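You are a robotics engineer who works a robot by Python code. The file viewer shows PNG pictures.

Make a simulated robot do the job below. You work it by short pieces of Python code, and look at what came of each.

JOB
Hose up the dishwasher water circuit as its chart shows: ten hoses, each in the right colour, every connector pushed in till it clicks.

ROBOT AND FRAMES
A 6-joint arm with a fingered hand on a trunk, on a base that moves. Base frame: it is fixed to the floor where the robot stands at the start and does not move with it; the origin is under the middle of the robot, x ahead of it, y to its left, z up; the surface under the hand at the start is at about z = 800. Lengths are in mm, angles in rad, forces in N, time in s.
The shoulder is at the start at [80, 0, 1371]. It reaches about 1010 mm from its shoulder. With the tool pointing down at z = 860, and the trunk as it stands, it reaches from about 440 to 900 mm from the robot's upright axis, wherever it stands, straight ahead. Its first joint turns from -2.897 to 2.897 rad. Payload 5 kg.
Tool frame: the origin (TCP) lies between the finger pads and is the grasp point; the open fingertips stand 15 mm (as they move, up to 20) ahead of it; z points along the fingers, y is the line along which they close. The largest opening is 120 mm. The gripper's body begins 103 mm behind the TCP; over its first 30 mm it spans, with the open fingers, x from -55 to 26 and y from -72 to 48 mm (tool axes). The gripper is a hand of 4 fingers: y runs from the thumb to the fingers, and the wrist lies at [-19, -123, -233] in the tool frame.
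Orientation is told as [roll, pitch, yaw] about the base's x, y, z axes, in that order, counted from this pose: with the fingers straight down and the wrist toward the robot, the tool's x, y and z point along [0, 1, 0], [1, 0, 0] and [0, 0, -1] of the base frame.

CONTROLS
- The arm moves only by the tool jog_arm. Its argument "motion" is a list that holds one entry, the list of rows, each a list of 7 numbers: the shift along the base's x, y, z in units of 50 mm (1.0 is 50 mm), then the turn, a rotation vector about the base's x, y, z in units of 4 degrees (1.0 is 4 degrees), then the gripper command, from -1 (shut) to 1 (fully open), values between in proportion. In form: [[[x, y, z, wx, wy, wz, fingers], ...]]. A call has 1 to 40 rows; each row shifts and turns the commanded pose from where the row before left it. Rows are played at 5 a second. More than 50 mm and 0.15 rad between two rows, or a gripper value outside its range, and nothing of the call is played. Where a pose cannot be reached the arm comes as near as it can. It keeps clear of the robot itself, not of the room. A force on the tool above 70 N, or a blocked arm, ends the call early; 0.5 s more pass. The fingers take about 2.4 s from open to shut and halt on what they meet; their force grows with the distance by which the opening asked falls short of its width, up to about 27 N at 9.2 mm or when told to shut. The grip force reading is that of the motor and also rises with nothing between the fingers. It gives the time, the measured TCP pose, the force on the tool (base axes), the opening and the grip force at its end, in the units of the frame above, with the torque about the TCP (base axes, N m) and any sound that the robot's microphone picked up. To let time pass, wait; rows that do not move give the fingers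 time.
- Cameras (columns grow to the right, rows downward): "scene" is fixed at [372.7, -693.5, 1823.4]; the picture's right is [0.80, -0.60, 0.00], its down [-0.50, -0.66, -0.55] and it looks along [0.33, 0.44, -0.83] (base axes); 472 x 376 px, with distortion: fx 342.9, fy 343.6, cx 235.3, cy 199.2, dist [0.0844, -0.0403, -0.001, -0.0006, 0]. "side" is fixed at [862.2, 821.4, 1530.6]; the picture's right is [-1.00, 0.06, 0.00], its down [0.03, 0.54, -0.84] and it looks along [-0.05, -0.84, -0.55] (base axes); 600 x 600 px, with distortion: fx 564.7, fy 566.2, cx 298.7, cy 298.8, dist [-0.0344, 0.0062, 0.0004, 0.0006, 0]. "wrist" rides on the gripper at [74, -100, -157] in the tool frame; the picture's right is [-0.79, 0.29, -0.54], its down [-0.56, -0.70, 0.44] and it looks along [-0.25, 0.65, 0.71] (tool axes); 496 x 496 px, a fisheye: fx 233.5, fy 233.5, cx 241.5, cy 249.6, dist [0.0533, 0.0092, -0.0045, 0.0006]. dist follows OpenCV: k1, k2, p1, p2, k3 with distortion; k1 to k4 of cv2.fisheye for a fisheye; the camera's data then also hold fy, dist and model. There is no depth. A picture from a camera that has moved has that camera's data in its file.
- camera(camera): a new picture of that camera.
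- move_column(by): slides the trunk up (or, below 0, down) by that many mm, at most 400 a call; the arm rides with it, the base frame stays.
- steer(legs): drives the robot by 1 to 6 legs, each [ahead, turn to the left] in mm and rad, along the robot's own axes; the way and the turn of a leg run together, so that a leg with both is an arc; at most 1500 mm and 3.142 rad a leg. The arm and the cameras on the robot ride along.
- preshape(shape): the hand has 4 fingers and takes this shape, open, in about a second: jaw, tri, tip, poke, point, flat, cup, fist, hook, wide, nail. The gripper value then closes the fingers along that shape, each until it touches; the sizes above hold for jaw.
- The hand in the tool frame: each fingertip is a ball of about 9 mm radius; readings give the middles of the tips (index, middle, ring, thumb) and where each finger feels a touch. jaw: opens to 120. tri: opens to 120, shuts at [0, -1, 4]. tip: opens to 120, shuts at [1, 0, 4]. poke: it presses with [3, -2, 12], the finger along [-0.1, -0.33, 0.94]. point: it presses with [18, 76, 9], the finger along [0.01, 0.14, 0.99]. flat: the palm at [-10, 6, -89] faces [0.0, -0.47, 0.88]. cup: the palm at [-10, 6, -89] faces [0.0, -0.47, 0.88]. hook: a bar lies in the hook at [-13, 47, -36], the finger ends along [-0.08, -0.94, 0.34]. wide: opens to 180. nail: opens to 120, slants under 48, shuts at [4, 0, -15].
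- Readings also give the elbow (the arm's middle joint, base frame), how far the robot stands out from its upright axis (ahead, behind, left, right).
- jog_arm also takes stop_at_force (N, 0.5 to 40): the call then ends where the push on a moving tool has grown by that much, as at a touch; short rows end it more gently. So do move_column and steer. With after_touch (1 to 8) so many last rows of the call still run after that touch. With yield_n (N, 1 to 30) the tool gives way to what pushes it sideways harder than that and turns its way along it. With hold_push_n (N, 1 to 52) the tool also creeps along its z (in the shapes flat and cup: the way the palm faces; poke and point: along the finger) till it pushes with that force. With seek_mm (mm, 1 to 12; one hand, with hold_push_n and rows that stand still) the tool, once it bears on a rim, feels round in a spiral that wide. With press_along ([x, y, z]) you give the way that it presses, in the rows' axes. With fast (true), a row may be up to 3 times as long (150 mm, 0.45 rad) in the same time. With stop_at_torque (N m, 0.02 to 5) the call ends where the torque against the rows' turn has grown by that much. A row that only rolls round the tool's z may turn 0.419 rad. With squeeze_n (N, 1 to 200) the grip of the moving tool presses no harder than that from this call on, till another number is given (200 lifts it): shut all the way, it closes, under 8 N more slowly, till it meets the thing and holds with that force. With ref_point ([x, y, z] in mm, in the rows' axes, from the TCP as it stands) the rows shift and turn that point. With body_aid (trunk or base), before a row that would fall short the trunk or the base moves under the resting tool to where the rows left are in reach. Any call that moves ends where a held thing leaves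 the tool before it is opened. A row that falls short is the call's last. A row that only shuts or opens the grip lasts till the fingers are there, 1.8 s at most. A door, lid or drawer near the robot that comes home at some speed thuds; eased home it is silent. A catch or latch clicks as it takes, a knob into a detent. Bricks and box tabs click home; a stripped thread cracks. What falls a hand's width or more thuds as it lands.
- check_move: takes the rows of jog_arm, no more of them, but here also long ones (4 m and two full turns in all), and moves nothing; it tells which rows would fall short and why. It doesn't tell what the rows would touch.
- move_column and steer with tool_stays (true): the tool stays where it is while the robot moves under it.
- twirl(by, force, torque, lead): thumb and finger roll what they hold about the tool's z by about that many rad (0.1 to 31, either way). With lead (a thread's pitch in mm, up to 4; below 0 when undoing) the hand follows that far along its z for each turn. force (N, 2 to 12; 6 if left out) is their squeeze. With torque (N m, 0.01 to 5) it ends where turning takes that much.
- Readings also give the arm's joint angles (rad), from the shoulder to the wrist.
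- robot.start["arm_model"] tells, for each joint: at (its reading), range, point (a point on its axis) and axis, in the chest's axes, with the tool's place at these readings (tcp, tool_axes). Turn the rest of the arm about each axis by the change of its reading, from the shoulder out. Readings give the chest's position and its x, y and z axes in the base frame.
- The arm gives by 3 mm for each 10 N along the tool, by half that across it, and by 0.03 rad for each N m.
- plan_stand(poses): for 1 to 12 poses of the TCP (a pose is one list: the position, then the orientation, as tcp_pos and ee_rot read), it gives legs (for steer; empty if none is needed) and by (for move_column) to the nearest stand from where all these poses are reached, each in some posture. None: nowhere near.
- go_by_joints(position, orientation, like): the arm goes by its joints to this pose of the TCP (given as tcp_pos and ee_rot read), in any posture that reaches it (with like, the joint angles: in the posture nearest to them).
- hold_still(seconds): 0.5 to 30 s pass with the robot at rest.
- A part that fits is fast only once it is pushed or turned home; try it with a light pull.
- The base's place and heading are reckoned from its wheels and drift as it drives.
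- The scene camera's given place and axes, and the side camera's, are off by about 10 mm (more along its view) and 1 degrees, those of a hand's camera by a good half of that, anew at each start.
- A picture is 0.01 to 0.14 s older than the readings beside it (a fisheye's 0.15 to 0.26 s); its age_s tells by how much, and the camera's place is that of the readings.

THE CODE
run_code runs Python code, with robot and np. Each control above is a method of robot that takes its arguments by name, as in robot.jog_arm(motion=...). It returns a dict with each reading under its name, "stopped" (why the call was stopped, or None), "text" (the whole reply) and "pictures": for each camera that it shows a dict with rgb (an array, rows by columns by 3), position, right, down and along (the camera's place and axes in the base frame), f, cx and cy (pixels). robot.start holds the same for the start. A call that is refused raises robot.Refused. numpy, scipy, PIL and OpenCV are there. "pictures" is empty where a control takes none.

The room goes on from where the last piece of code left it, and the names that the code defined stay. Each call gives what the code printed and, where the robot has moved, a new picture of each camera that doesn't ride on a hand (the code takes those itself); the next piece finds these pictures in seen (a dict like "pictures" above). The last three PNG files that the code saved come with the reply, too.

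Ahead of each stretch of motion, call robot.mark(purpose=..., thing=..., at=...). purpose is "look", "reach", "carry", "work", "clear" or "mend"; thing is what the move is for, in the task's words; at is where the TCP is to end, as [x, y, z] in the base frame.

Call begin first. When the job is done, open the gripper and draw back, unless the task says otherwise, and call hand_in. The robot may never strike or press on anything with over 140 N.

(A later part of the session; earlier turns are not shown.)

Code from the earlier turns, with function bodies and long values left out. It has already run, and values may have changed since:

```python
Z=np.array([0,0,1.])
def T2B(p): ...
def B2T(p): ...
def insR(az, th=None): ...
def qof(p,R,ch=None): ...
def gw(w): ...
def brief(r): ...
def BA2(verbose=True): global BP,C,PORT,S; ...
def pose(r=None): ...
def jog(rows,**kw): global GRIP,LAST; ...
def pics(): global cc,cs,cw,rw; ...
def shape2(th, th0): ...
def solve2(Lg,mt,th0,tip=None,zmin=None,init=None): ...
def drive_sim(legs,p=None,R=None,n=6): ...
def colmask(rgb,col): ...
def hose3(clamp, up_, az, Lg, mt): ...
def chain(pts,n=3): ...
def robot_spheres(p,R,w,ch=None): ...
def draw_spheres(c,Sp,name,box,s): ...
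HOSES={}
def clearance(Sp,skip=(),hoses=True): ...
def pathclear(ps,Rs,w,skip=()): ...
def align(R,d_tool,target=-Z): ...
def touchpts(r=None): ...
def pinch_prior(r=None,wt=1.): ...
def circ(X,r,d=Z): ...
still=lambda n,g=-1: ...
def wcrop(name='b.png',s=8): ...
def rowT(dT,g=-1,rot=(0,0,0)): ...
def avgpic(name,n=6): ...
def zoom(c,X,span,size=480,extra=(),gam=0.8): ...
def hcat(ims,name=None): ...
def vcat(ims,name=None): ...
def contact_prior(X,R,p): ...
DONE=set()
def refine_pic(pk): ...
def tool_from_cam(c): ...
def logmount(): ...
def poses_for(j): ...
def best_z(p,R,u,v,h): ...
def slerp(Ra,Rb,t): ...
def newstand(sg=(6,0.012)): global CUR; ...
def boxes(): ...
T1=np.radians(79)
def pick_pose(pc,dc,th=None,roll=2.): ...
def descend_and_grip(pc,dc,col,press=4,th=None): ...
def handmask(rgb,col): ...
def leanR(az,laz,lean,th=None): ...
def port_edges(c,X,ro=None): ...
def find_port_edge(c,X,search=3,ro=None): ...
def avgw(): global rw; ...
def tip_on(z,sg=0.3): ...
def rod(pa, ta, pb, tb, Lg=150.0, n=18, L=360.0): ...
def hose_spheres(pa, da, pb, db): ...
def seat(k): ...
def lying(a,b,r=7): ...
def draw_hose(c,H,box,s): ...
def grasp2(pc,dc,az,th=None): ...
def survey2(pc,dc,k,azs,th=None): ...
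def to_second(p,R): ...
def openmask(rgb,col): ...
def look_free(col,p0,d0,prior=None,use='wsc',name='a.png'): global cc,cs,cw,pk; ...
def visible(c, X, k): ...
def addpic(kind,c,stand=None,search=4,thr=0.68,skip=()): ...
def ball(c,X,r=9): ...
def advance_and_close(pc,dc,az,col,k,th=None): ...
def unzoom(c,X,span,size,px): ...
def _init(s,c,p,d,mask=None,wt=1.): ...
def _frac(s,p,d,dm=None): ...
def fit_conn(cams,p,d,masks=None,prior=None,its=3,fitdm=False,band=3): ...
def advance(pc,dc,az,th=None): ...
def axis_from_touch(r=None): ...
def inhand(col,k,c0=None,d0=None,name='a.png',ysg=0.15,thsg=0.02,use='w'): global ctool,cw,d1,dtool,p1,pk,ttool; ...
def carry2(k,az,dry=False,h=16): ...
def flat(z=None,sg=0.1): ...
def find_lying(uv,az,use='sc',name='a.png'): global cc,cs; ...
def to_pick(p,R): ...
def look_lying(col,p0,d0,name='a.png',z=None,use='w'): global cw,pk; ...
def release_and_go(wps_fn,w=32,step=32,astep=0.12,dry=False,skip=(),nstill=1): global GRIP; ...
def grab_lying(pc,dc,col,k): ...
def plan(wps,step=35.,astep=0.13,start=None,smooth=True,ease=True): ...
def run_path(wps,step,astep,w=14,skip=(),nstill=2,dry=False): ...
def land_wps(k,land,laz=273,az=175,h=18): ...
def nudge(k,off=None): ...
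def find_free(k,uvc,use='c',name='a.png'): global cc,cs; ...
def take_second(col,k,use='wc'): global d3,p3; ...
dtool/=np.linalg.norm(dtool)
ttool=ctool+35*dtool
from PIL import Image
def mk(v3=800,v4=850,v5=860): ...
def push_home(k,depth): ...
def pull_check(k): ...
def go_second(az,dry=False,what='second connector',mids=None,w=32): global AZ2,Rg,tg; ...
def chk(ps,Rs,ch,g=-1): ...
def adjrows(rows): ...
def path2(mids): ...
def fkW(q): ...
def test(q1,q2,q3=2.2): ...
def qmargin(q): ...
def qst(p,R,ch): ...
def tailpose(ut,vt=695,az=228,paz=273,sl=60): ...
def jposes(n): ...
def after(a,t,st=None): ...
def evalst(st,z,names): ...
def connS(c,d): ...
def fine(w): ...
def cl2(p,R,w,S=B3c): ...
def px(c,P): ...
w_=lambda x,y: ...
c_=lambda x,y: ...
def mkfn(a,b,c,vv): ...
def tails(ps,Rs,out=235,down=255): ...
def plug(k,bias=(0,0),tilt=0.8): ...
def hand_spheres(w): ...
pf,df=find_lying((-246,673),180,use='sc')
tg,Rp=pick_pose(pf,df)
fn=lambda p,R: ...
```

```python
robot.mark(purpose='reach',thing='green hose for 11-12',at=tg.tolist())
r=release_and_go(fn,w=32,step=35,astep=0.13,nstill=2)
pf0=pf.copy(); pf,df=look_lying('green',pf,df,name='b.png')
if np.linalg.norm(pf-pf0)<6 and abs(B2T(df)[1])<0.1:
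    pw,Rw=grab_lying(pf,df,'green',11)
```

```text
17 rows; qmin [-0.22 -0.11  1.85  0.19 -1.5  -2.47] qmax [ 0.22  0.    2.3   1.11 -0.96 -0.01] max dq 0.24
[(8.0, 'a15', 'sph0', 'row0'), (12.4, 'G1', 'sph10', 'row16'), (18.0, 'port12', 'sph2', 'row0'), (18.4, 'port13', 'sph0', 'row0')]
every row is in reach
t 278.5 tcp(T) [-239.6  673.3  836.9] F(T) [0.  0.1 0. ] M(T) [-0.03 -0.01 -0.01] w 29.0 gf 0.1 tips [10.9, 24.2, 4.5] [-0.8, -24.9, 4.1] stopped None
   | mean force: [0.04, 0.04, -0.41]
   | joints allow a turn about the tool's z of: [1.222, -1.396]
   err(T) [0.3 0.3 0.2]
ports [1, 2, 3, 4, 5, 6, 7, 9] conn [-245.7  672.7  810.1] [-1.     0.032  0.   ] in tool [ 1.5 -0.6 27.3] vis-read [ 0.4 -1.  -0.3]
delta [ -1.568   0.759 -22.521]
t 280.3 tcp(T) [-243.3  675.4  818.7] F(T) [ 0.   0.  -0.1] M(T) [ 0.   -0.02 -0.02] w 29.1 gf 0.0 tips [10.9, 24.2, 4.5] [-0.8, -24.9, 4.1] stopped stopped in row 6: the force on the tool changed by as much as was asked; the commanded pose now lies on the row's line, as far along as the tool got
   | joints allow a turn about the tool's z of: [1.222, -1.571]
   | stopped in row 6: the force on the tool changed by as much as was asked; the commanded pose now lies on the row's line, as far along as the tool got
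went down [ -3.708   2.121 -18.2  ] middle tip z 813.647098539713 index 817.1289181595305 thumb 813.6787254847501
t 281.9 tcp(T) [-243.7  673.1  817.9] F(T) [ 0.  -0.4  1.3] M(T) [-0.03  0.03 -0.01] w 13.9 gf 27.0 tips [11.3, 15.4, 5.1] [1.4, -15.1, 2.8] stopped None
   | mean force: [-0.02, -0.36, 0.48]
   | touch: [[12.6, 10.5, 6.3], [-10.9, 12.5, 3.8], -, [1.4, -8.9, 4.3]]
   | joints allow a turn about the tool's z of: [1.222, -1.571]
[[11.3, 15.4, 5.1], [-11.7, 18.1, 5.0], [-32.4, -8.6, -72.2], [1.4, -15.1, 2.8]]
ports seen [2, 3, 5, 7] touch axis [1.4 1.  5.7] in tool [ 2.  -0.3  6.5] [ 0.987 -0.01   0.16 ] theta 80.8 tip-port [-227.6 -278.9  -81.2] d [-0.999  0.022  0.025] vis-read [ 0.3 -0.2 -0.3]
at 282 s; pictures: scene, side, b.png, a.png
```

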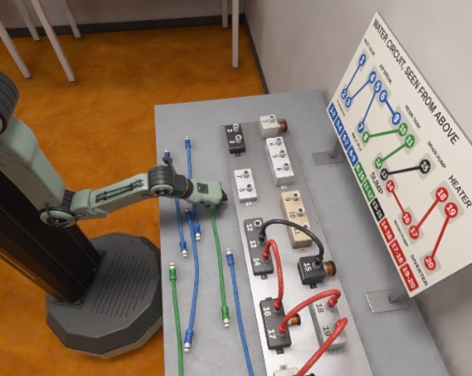

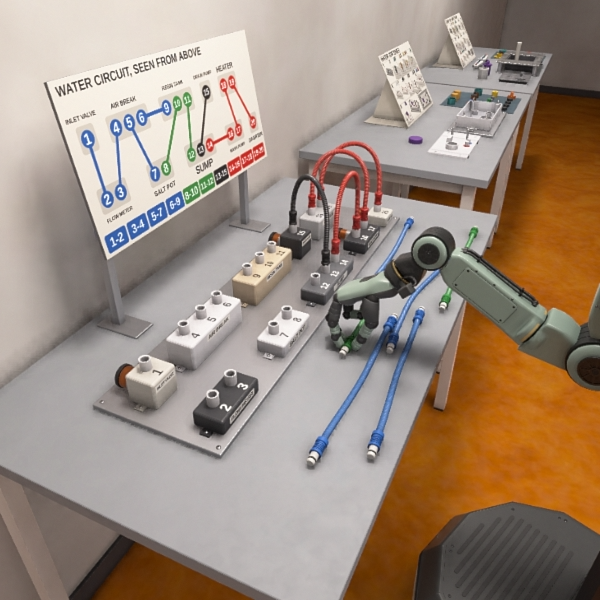

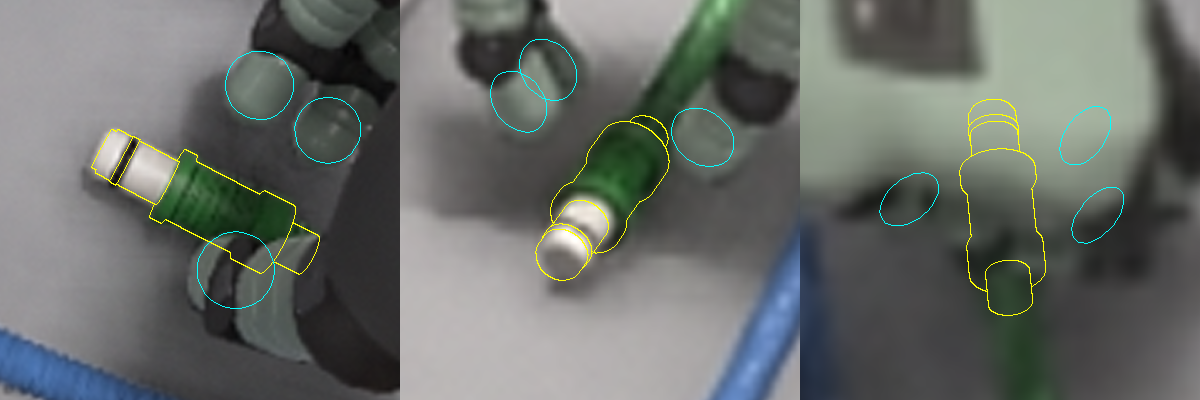

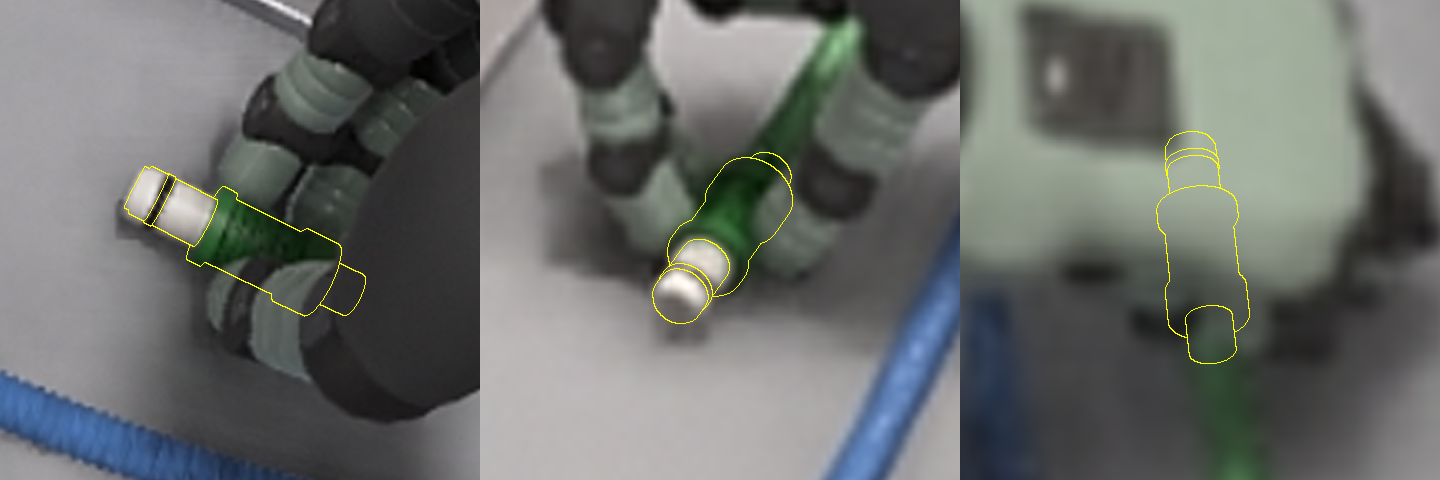

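```python
HOSES.pop('G1',None); p,R=pose()
for az in (166,172,178,184):
    Ri=align(insR(az,T1),dtool); pre=PORT[11]+Z*18-Ri@ttool
    q=qof(pre-Z*40,Ri); print(az,clearance(robot_spheres(pre-Z*40,Ri,30),skip=('port11',))[:3],None if q is None else q.round(2))
def carry1(k,land,laz,az=175,front=None,h=18):
    p,R=pose(); R2=leanR(198,0,55); Ri=align(insR(az,T1),dtool); pre=PORT[k]+Z*h-Ri@ttool; Rl=leanR(az,laz,25); P0=B2T(p); L=np.array(land,float)
    m1,m2,m3=front or ([P0[0]+5,P0[1]+35,965],[P0[0]*0.8+L[0]*0.2,790,1088],[P0[0]*0.35+L[0]*0.65,880,1098])
    return [(p+Z*45,slerp(R,R2,.25),-1,25),(T2B(m1),R2,-1,36),(T2B(m2),leanR(198,308,32),-1,38),(T2B(m3),leanR((az+190)/2,laz+18,28),-1,40),(T2B([L[0]-2,L[1]-3,1078]),leanR(az,laz+1,27),-1,30),
            (T2B([L[0],L[1],1030]),Rl,-1,20),(pre+(T2B([L[0],L[1],0])-pre)*[.2,.2,0]+Z*22,slerp(Rl,Ri,0.78),-1,20),(pre,Ri,-1,14)]
wps=carry1(11,(-74,932),247,az=174); run_path(wps,30,0.13,dry=True)
rows,ps,Rs=plan(wps,30,0.13); tails(ps[6::2],Rs[6::2])
```

```text
166 [(3.6, 'blk4', 52), (6.3, 'port9', 47), (17.5, 'blk9', 0)] None
172 [(6.3, 'port9', 47), (17.5, 'blk9', 0), (22.3, 'port10', 25)] [-0.48  0.77  0.64 -1.51 -1.18  0.23]
178 [(4.7, 'port9', 46), (5.8, 'blk7', 52), (13.1, 'port8', 52)] [-0.47  0.64  0.87 -1.46 -1.07  0.1 ]
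184 [(-3.9, 'blk7', 52), (2.1, 'port8', 52), (4.7, 'port9', 46)] [-0.45  0.55  1.03 -1.41 -0.96  0.  ]
26 rows; qmin [-0.77 -0.11  0.9  -1.74 -1.49 -0.24] qmax [-0.28  0.69  2.39  0.15 -1.11  0.3 ] max dq 0.18
[(15.5, 'table', 'sph10', 'row0'), (27.2, 'B1', 'sph22', 'row0'), (35.7, 'port11', 'sph0', 'row25'), (36.6, 'port8', 'sph52', 'row25')]
every row is in reach 28
[-237.  716.  983.] [-0.63  0.04  2.39 -0.5  -1.46 -0.21] 358 52 tail [ -2. 707. 728.]
[-230.  740. 1034.] [-0.73  0.1   2.34 -0.78 -1.38 -0.24] 345 42 tail [ -3. 680. 779.]
[-219.  769. 1076.] [-0.77  0.14  2.23 -1.02 -1.23 -0.22] 326 34 tail [-24. 638. 821.]
[-197.  809. 1092.] [-0.74  0.22  2.02 -1.27 -1.12 -0.12] 302 30 tail [-73. 610. 837.]
[-145.  868. 1098.] [-0.63  0.39  1.68 -1.51 -1.11  0.01] 275 27 tail [-123.  635.  843.]
[ -93.  915. 1090.] [-0.54  0.53  1.38 -1.65 -1.12  0.15] 259 26 tail [-137.  684.  835.]
[ -75.  930. 1064.] [-0.51  0.6   1.18 -1.72 -1.16  0.26] 251 25 tail [-150.  708.  809.]
[ -73.  933. 1023.] [-0.51  0.6   1.08 -1.71 -1.17  0.29] 251 22 tail [-151.  711.  768.]
[-65. 945. 985.] [-0.49  0.64  1.01 -1.55 -1.16  0.14] 251 10 tail [-143.  723.  730.]
[-61. 953. 955.] [-0.48  0.68  0.92 -1.44 -1.16  0.04] 251 1 tail [-138.  731.  700.]
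at 282 s; pictures: scene, side
```

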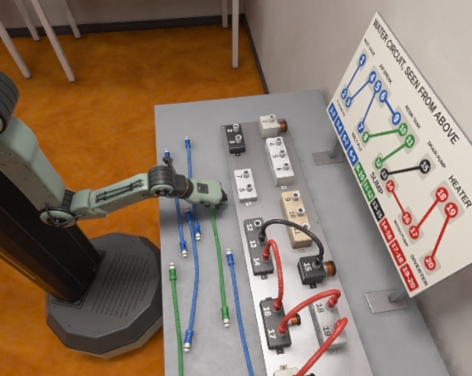

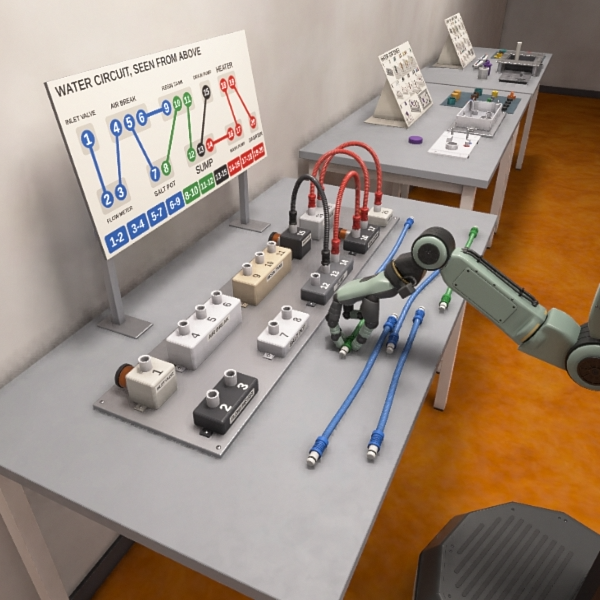

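```python
wps=carry1(11,(-74,932),247,az=173.5,front=([-240,695,965],[-212,785,1090],[-135,880,1098]))
robot.mark(purpose='carry',thing='green hose connector to port 11',at=seat(11).tolist())
r=run_path(wps,30,0.13)
pw,Rw=inhand('green',11)
```

```text
26 rows; qmin [-0.78 -0.11  0.88 -1.74 -1.49 -0.25] qmax [-0.28  0.7   2.42  0.15 -1.11  0.3 ] max dq 0.18
[(15.6, 'table', 'sph10', 'row0'), (27.2, 'B1', 'sph22', 'row0'), (35.7, 'port11', 'sph0', 'row25'), (37.0, 'blk4', 'sph52', 'row25')]
every row is in reach 28
t 287.8 tcp(T) [-57.9 953.7 948.8] F(T) [0.5 0.3 0. ] M(T) [ 0.02 -0.02  0.01] w 13.6 gf 27.1 tips [9.7, 15.4, 4.2] [0.0, -15.5, 2.8] stopped None
   | mean force: [-0.21, 0.03, -0.09]
   | touch: [[11.9, 9.7, 6.4], [-11.0, 11.8, 3.0], -, [-0.6, -9.6, 6.4]]
   | joints allow a turn about the tool's z of: [0.524, -1.047]
   err(T) [ 2.1  0.2 -0.9]
ports seen [10, 11] touch axis [ 0.1 -0.2  8.3] in tool [ 1.8 -0.4  6.7] [ 0.975 -0.025  0.222] theta 77.1 tip-port [ 6.2 -0.9 15.8] d [ 0.063 -0.025 -0.998] vis-read [ 1.7 -0.  -1.6]
at 288 s; pictures: scene, side, a.png
```

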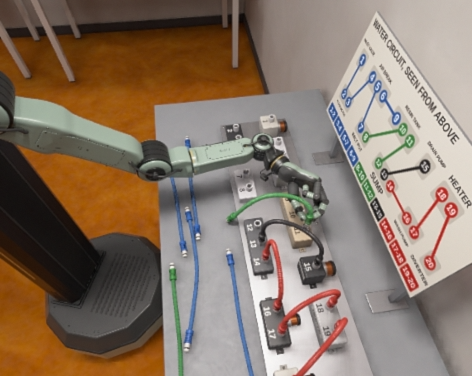

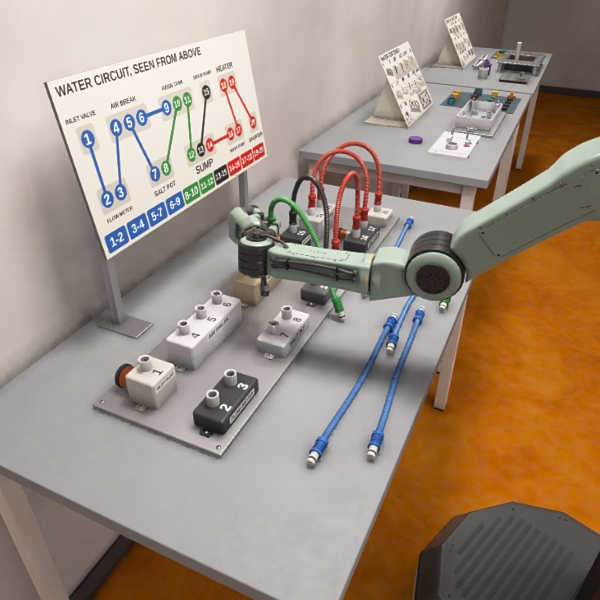

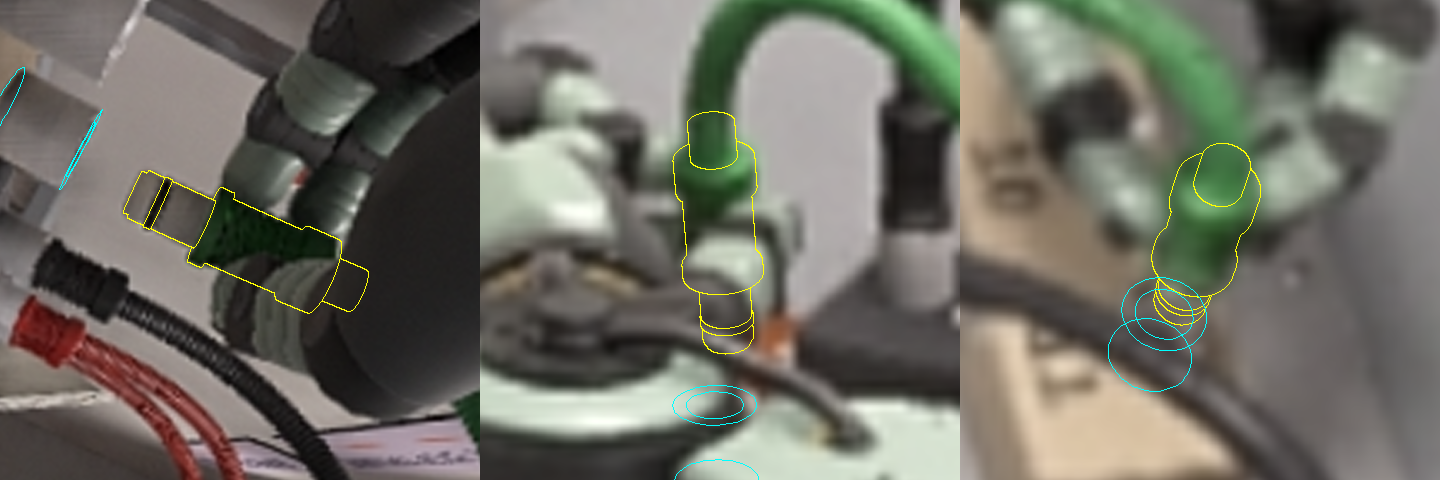

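```python
ok=plug(11)
```

```text
t 288.7 tcp(T) [-63.3 954.6 938.1] F(T) [ 0.4 -0.3 -0.5] M(T) [0.05 0.01 0.02] w 13.6 gf 27.1 tips [9.7, 15.4, 4.2] [0.0, -15.5, 2.8] stopped None
   | touch: [[12.4, 9.8, 5.6], [-11.0, 11.9, 4.0], -, [-0.3, -9.0, 6.0]]
   | joints allow a turn about the tool's z of: [0.349, -1.047]
above rim [-1.2  0.6  4.7]
t 290.1 tcp(T) [-62.8 954.8 925.4] F(T) [1.3 1.5 1.5] M(T) [ 0.11 -0.08  0.03] w 13.5 gf 27.3 tips [9.7, 15.4, 4.2] [0.0, -15.5, 2.8] stopped None
   | touch: [[11.9, 9.9, 6.2], [-10.9, 11.4, 4.2], -, [-1.1, -9.1, 5.3]]
   | joints allow a turn about the tool's z of: [0.349, -1.047]
tip [-0.6  1.  -8. ]
t 292.1 tcp(T) [-62.7 955.7 910.3] F(T) [ 1.3  2.5 20.1] M(T) [ 0.21 -0.11  0.08] w 13.5 gf 26.7 tips [10.3, 14.6, 4.0] [-1.8, -15.7, 3.5] stopped None
   | touch: [[11.1, 9.0, 6.0], [-11.0, 12.2, 4.4], -, [-3.0, -9.2, 4.9]]
   | joints allow a turn about the tool's z of: [0.175, -0.873]
   | heard: snap
push moved [  0.1   0.9 -15.1]
t 293.3 tcp(T) [-62.2 954.7 912.6] F(T) [ 0.4  1.7 -4.1] M(T) [0.06 0.04 0.  ] w 13.2 gf 27.4 tips [10.3, 14.7, 3.9] [1.5, -14.7, 4.0] stopped None
   | mean force: [1.42, -1.24, -3.97]
   | touch: [[12.0, 10.4, 5.8], [-11.6, 10.5, 4.1], -, [-0.1, -9.2, 5.6]]
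   | joints allow a turn about the tool's z of: [0.349, -1.047]
pull rose 2.3 F 4.1
t 294.1 tcp(T) [-61.2 954.8 915.7] F(T) [-0.1  1.3 -9.7] M(T) [0.05 0.06 0.01] w 13.1 gf 26.8 tips [10.3, 14.7, 3.9] [1.5, -14.7, 4.0] stopped None
   | mean force: [0.99, -0.72, -9.06]
   | touch: [[11.7, 9.9, 6.0], [-9.7, 11.1, 4.1], -, [-0.5, -8.5, 5.2]]
   | joints allow a turn about the tool's z of: [0.349, -1.047]
pull rose 5.4 F 9.7
HELD
at 294 s; pictures: scene, side, b.png
```

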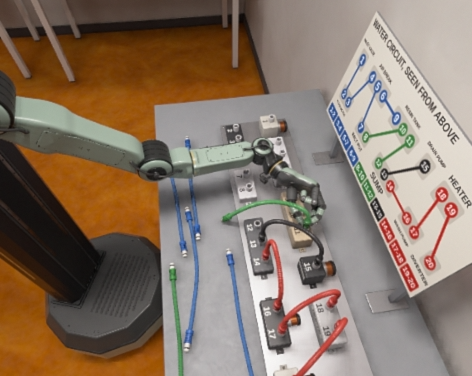

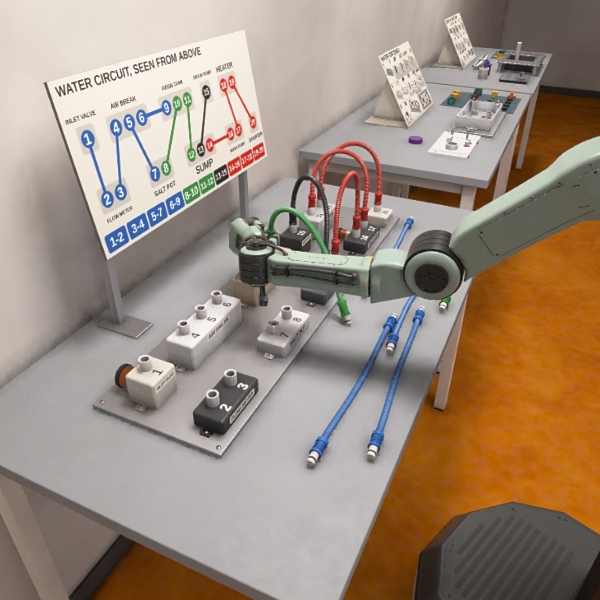

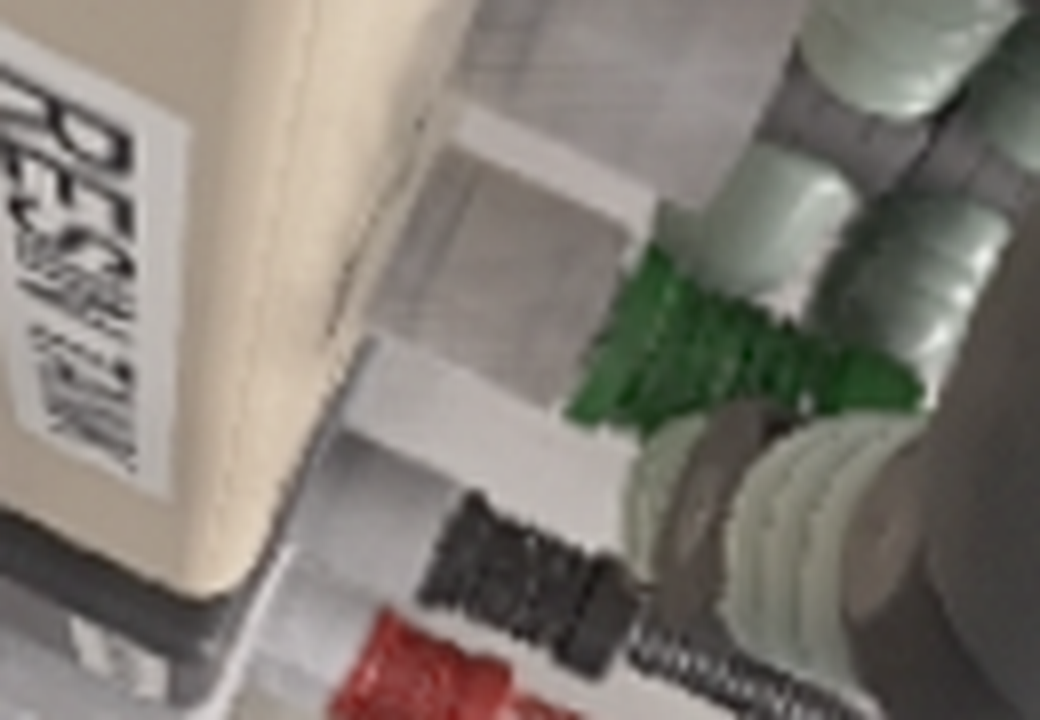

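```python
a=avgpic('wrist',6); print(type(a))
rgb=a['rgb'] if isinstance(a,dict) else a
Image.fromarray(np.clip(rgb*1.25,0,255).astype(np.uint8)).crop((180,235,260,315)).resize((960,960),Image.BICUBIC).save('a.png')
r=robot.hold_still(seconds=0.5); LAST=r; brief(r)
```

```text
<class 'dict'>
t 294.6 tcp(T) [-61.2 954.9 916. ] F(T) [-0.1  1.5 -9.7] M(T) [0.04 0.05 0.02] w 13.1 gf 26.7 tips [10.3, 14.7, 3.9] [1.5, -14.7, 4.0] stopped None
   | mean force: [0.6, -0.97, -9.71]
   | touch: [[12.0, 10.0, 5.9], [-9.2, 11.6, 3.8], -, [0.1, -9.0, 4.5]]
at 295 s; pictures: scene, side, a.png
```

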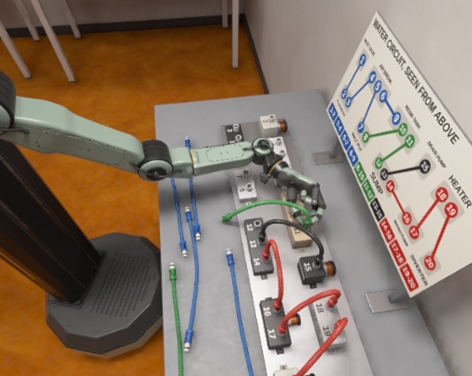

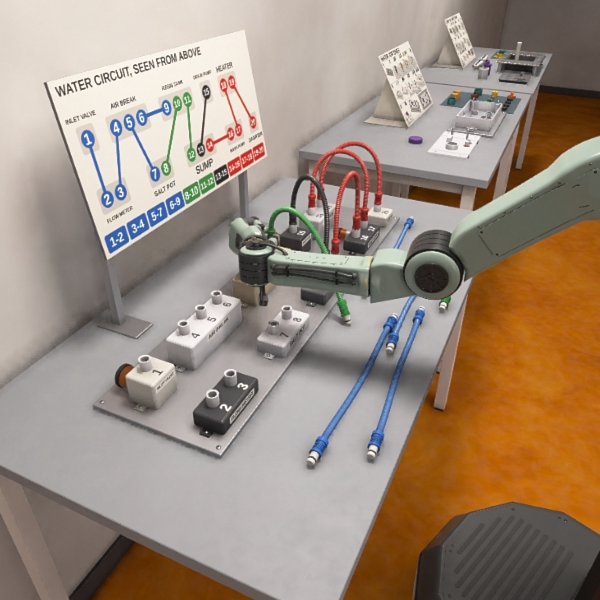

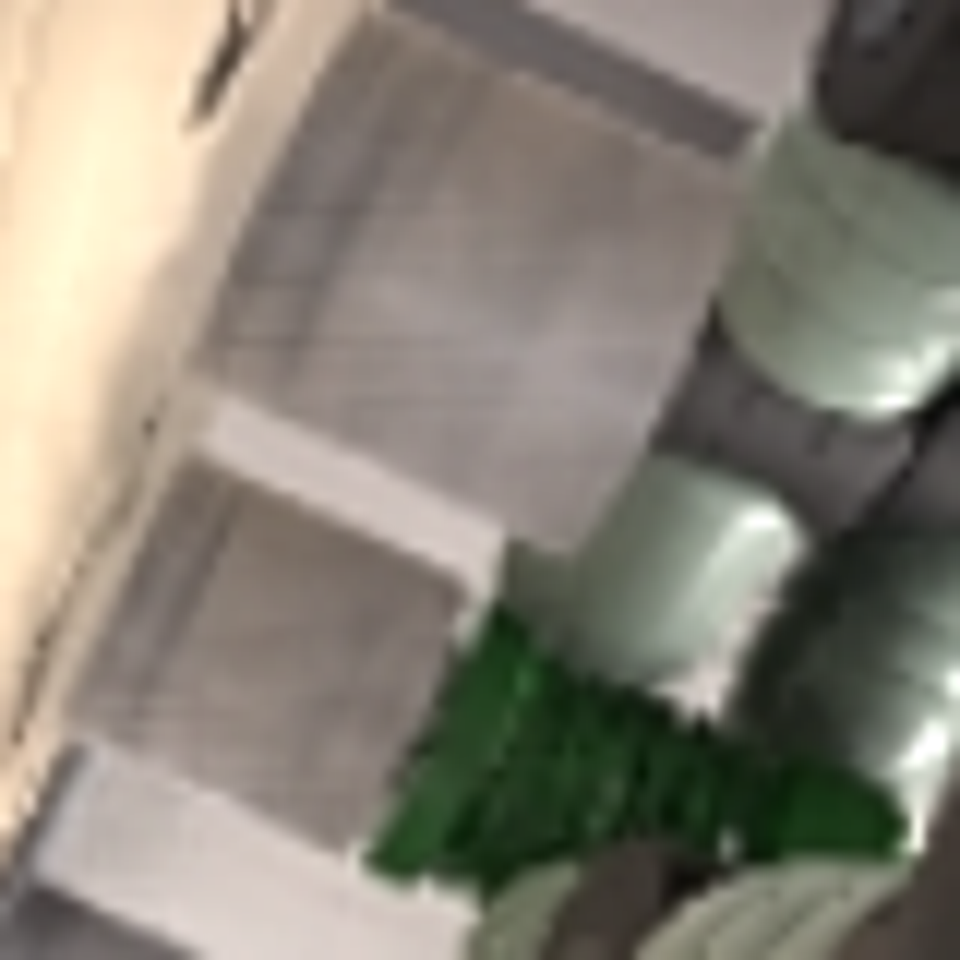

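```python
p2,d2=find_free(11,(227,217.5),use='cs',name='c.png')
survey2(p2,d2,12,(195,210,225,240))
tg,Rg,_=grasp2(p2,d2,222)
robot.mark(purpose='clear',thing='green hose connector in port 11',at=pose()[0].tolist())
r=jog([rowT([0,0,-5],gw(22)),rowT([0,0,0],gw(31))])
a=avgpic('wrist',4); rgb=a['rgb']
Image.fromarray(np.clip(rgb*1.25,0,255).astype(np.uint8)).crop((180,235,260,315)).resize((960,960),Image.BICUBIC).save('a.png')
```

```text
guess [-157.  722.  833.] 252 64.0
free end [-156.1  720.   834. ] [-0.15  -0.449 -0.881] 62.0
195 grasp [(4.9, 'board', 2), (6.7, 'table', 0)] [-0.6  0.1  1.9 -0.7 -1.4 -0.7] | plug [(20.2, 'blk12', 0), (34.4, 'port8', 46)] [-0.5  0.1  1.7 -1.1 -0.9 -0.3]
210 grasp [(7.5, 'board', 0), (8.5, 'table', 0)] [-0.5 -0.   2.  -0.4 -1.2 -0.9] | plug [(20.0, 'blk12', 0), (24.6, 'B1', 52)] [-0.4 -0.   1.8 -0.7 -0.6 -0.7]
225 grasp [(10.9, 'table', 0), (11.1, 'board', 0)] [-0.3 -0.1  2.1 -0.  -1.1 -1.3] | plug [(18.4, 'B1', 52), (20.0, 'blk12', 0)] [-0.2 -0.1  1.9  0.  -0.5 -1.4]
240 grasp [(11.6, 'cur', 10), (13.7, 'table', 0)] [-0.1 -0.1  2.1  0.4 -1.2 -1.6] | plug [(18.6, 'a15', 20), (18.8, 'B1', 52)] [-0.  -0.1  1.9  0.8 -0.7 -2.2]
t 296.2 tcp(T) [-61.9 953.8 913.1] F(T) [-0.1  0.2 -0.3] M(T) [ 0.01 -0.    0.02] w 32.6 gf 0.1 tips [10.6, 23.4, 4.2] [-0.3, -25.7, 2.7] stopped None
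   | joints allow a turn about the tool's z of: [0.349, -1.047]
at 296 s; pictures: scene, side, c.png, a.png
```

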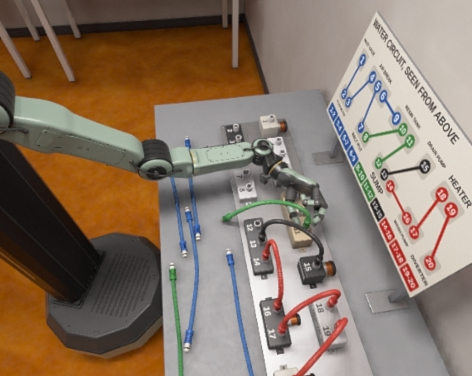

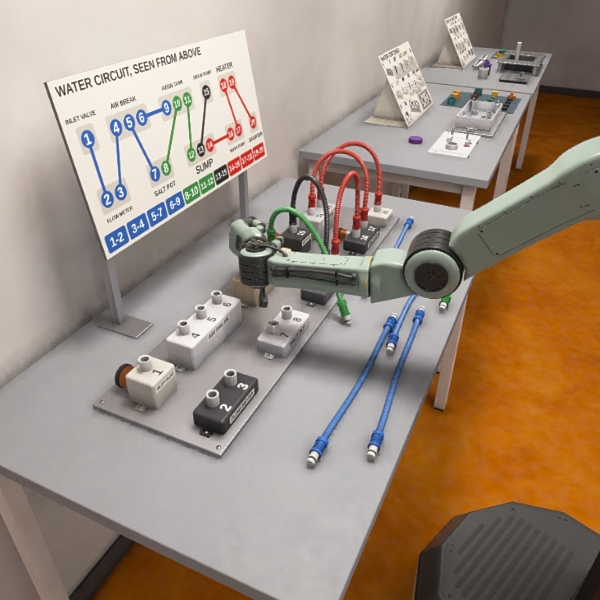

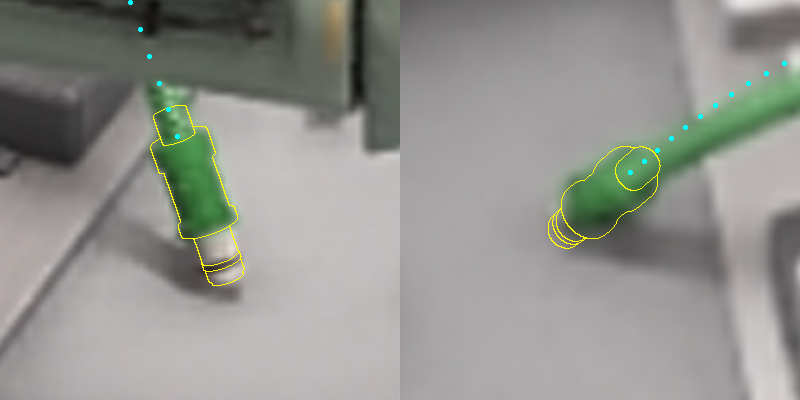

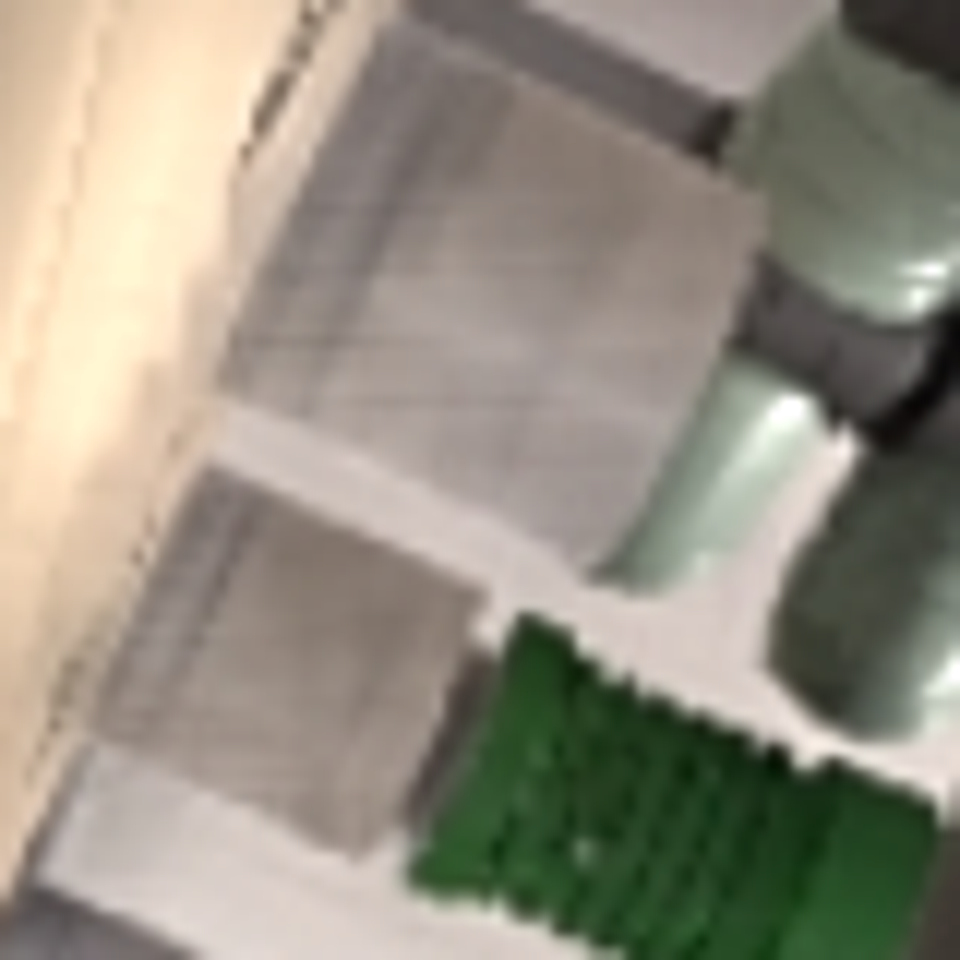

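```python
DONE.discard(11)
robot.mark(purpose='mend',thing='green hose connector in port 11',at=pose()[0].tolist())
r=jog([rowT([0,0,5],gw(26))]+still(2,-1)); print(r['fingertips'])
pa=pose()[0]
r=jog([rowT([0,0,-2.5])]*6,stop_at_force=22); print(B2T(pose()[0]-pa))
a=avgpic('wrist',4); rgb=a['rgb']
Image.fromarray(np.clip(rgb*1.25,0,255).astype(np.uint8)).crop((180,235,260,315)).resize((960,960),Image.BICUBIC).save('a.png')
```

```text
t 297.9 tcp(T) [-62.8 955.  917.5] F(T) [ 0.2 -0.4  0.2] M(T) [-0.02  0.02  0.01] w 17.0 gf 20.6 tips [11.0, 15.6, 3.5] [-0.1, -16.5, 3.4] stopped None
   | mean force: [0.31, -0.17, -0.13]
   | touch: [[9.1, 8.1, 5.8], [-11.8, 10.7, 3.8], -, [-1.9, -10.7, 5.1]]
   | joints allow a turn about the tool's z of: [0.349, -1.047]
[[11.0, 15.6, 3.5], [-12.6, 17.2, 4.3], [-32.6, -8.3, -69.2], [-0.1, -16.5, 3.4]]
t 299.6 tcp(T) [-62.5 956.1 913.6] F(T) [-0.   2.4 15.3] M(T) [ 0.09 -0.04  0.03] w 13.9 gf 27.2 tips [9.9, 12.5, 4.2] [-0.8, -15.7, 3.3] stopped None
   | touch: [[10.5, 7.9, 7.6], [-11.1, 10.7, 5.5], -, [-1.2, -9.6, 3.8]]
   | joints allow a turn about the tool's z of: [0.175, -1.047]
[ 0.291  1.169 -3.9  ]
at 300 s; pictures: scene, side, a.png
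```

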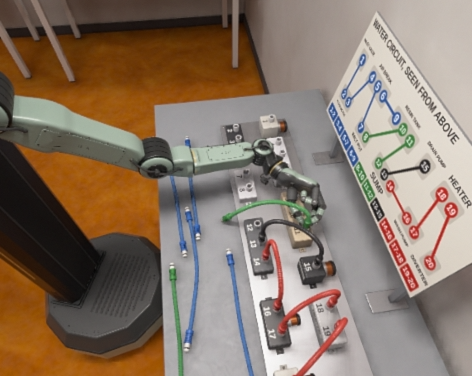

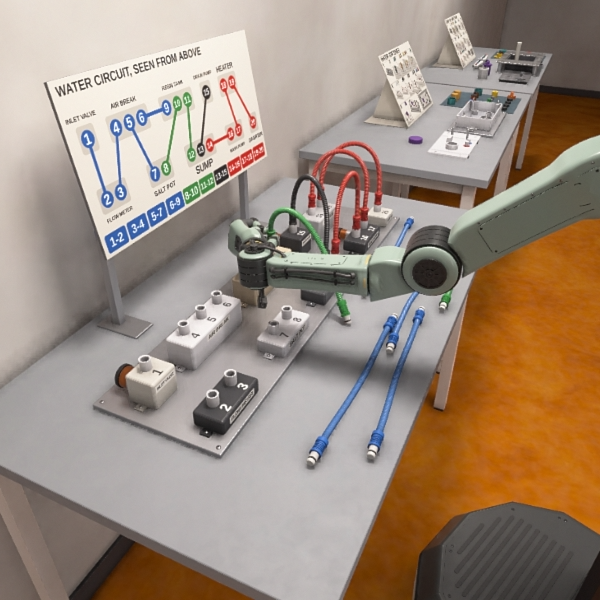

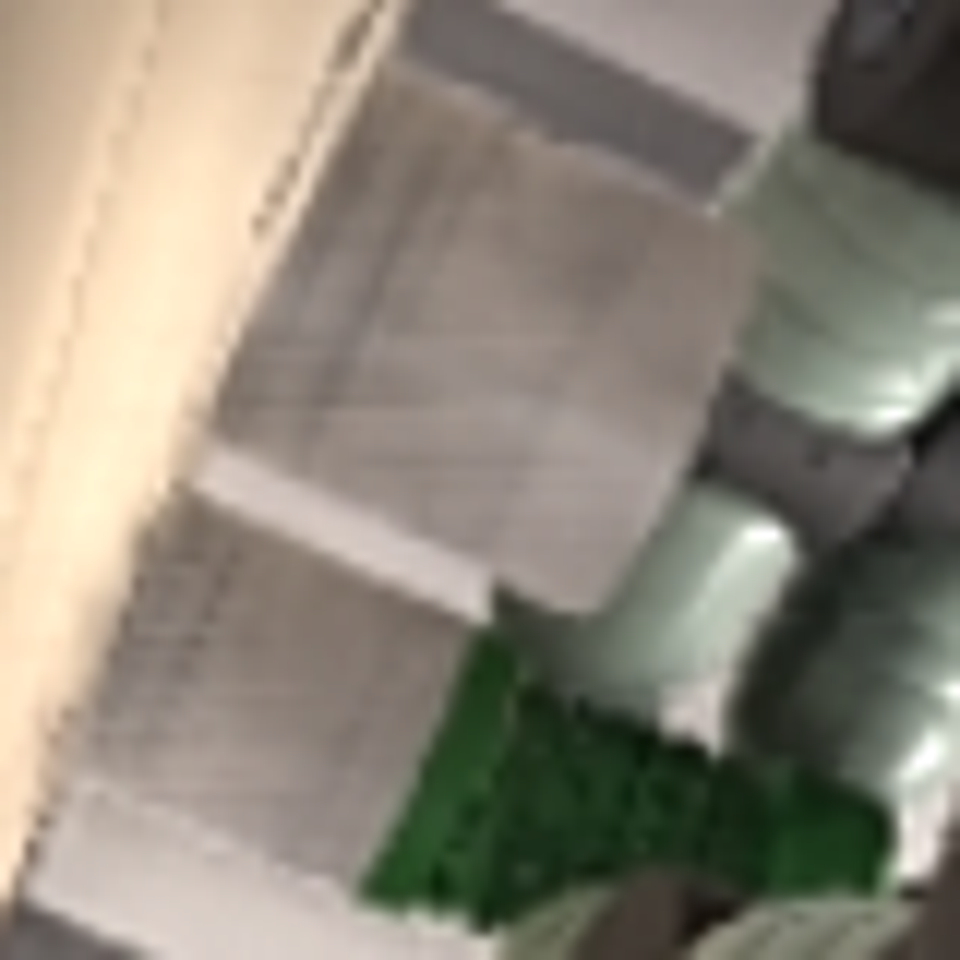

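```python
ims=[]; log=[]
def snapshot():
    a=avgpic('wrist',2); im=Image.fromarray(np.clip(a['rgb']*1.25,0,255).astype(np.uint8)).crop((195,275,235,315)).resize((320,320),Image.BICUBIC); return np.array(im)
z0=pose()[0][2]
for i,dz in enumerate([8.5,3,2,2,2,2,2,2]):
    r=robot.jog_arm(motion=[adjrows([rowT([0,0,dz])]+still(2)).tolist()]); LAST=r
    F=r['ft_force'][2]; log.append((round(pose()[0][2]-z0,1),F,[l for l in r['text'].split('\n') if 'heard' in l])); print(log[-1]); ims.append(snapshot())
    if pose()[0][2]-z0>9: break
while len(ims)<8: ims.append(ims[-1]*0)
Image.fromarray(np.vstack([np.hstack(ims[:4]),np.hstack(ims[4:])])).save('a.png')
```

```text
(np.float64(1.6), 2.9, [])
(np.float64(1.6), -0.8, [])
(np.float64(1.9), 0.5, [])
(np.float64(2.8), -0.9, [])
(np.float64(4.3), -5.3, [])
(np.float64(5.6), -5.8, [])
(np.float64(11.4), 1.0, [])
at 305 s; pictures: scene, side, a.png
```

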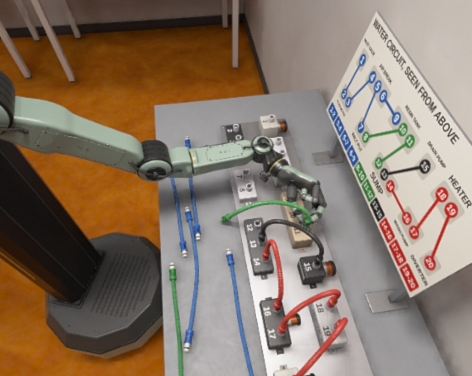

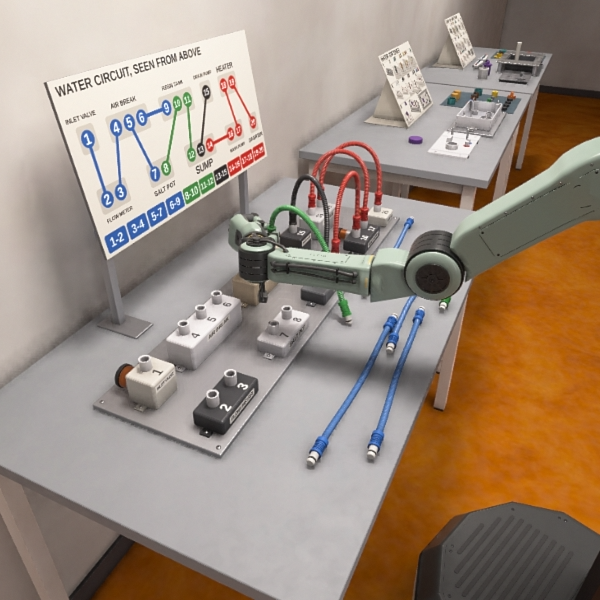

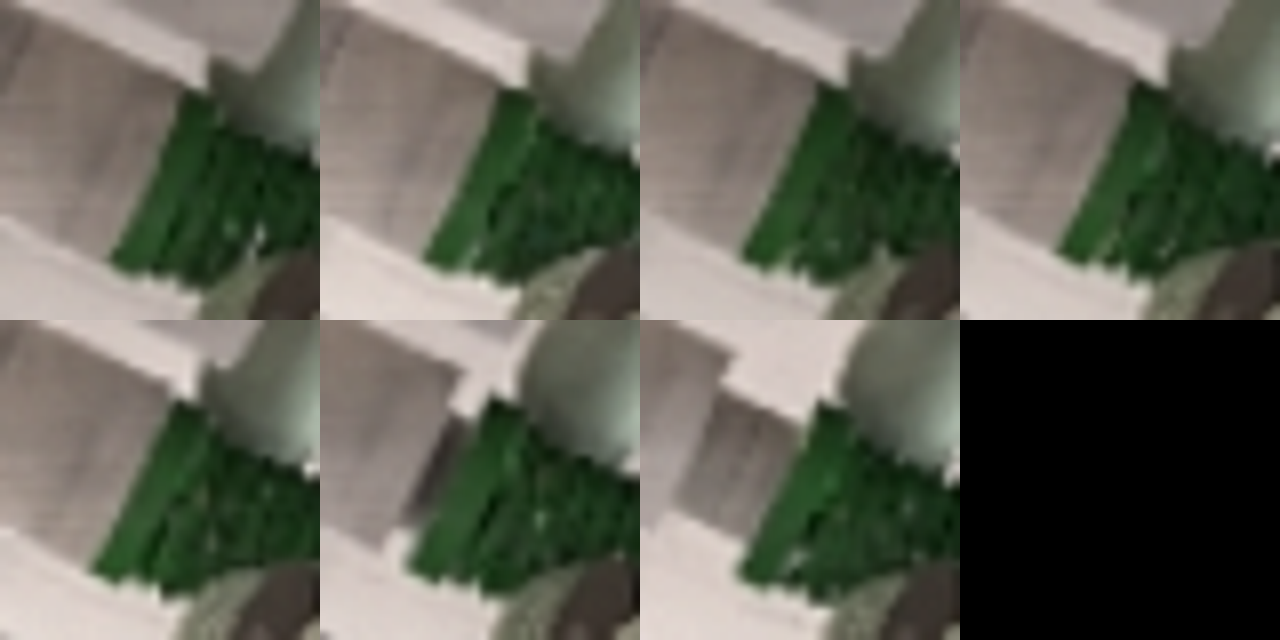

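```python
def gapshot(name='b.png'):
    a=avgpic('wrist',4); Image.fromarray(np.clip(a['rgb']*1.25,0,255).astype(np.uint8)).crop((175,245,265,320)).resize((900,750),Image.BICUBIC).save(name)
def pull_check(k):
    F0=max(LAST['ft_force'][2],0); pb=pose()[0]; up_=0.58*F0+2.8
    r=jog([rowT([0,0,up_/3])]*3+still(1)); F=-r['ft_force'][2]; rise=pose()[0][2]-pb[2]; print('pull rose',round(rise,1),'F',F)
    for i in range(3):
        if F>=4.6 or rise>0.3*(F0+max(F,0))+2: break
        r=jog([rowT([0,0,min(2.2,(5.8-F)*0.55)])]+still(1)); F=-r['ft_force'][2]; rise=pose()[0][2]-pb[2]; print('pull rose',round(rise,1),'F',F)
    ok=F>=4.6 and rise<0.3*(F0+F)+2
    if ok:
        r=jog([rowT([0,0,-(0.6*F+1.0)])]); DONE.add(k)
    pics(); gapshot(); print('HELD' if ok else 'NOT HELD'); return ok
p,R=pose()
robot.mark(purpose='mend',thing='green hose connector at port 11',at=(p+Z*20).tolist())
r=jog([rowT([0,0,7]),rowT([0,0,8]),rowT([0,0,5])]+still(2))
pw,Rw=inhand('green',11,c0=[4,-0.8,6.8])
```

```text
t 307.2 tcp(T) [-62.9 953.5 944.5] F(T) [-0.2 -0.5 -1.3] M(T) [0.07 0.   0.01] w 13.5 gf 27.1 tips [10.8, 14.8, 4.2] [1.1, -14.8, 2.6] stopped None
   | mean force: [-0.2, 0.02, -0.19]
   | touch: [[9.6, 8.8, 8.0], [-11.0, 10.4, 5.0], -, [-1.1, -8.5, 4.6]]
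   | joints allow a turn about the tool's z of: [0.524, -1.047]
   | heard: pop
ports seen [9, 10] touch axis [-1.5  0.3  8.3] in tool [ 4.2 -0.6  9.6] [0.972 0.009 0.235] theta 76.4 tip-port [ 0.4 -1.   9.7] d [ 0.025  0.028 -0.999] vis-read [ 0.2 -1.6  0. ]
at 307 s; pictures: scene, side, a.png
```

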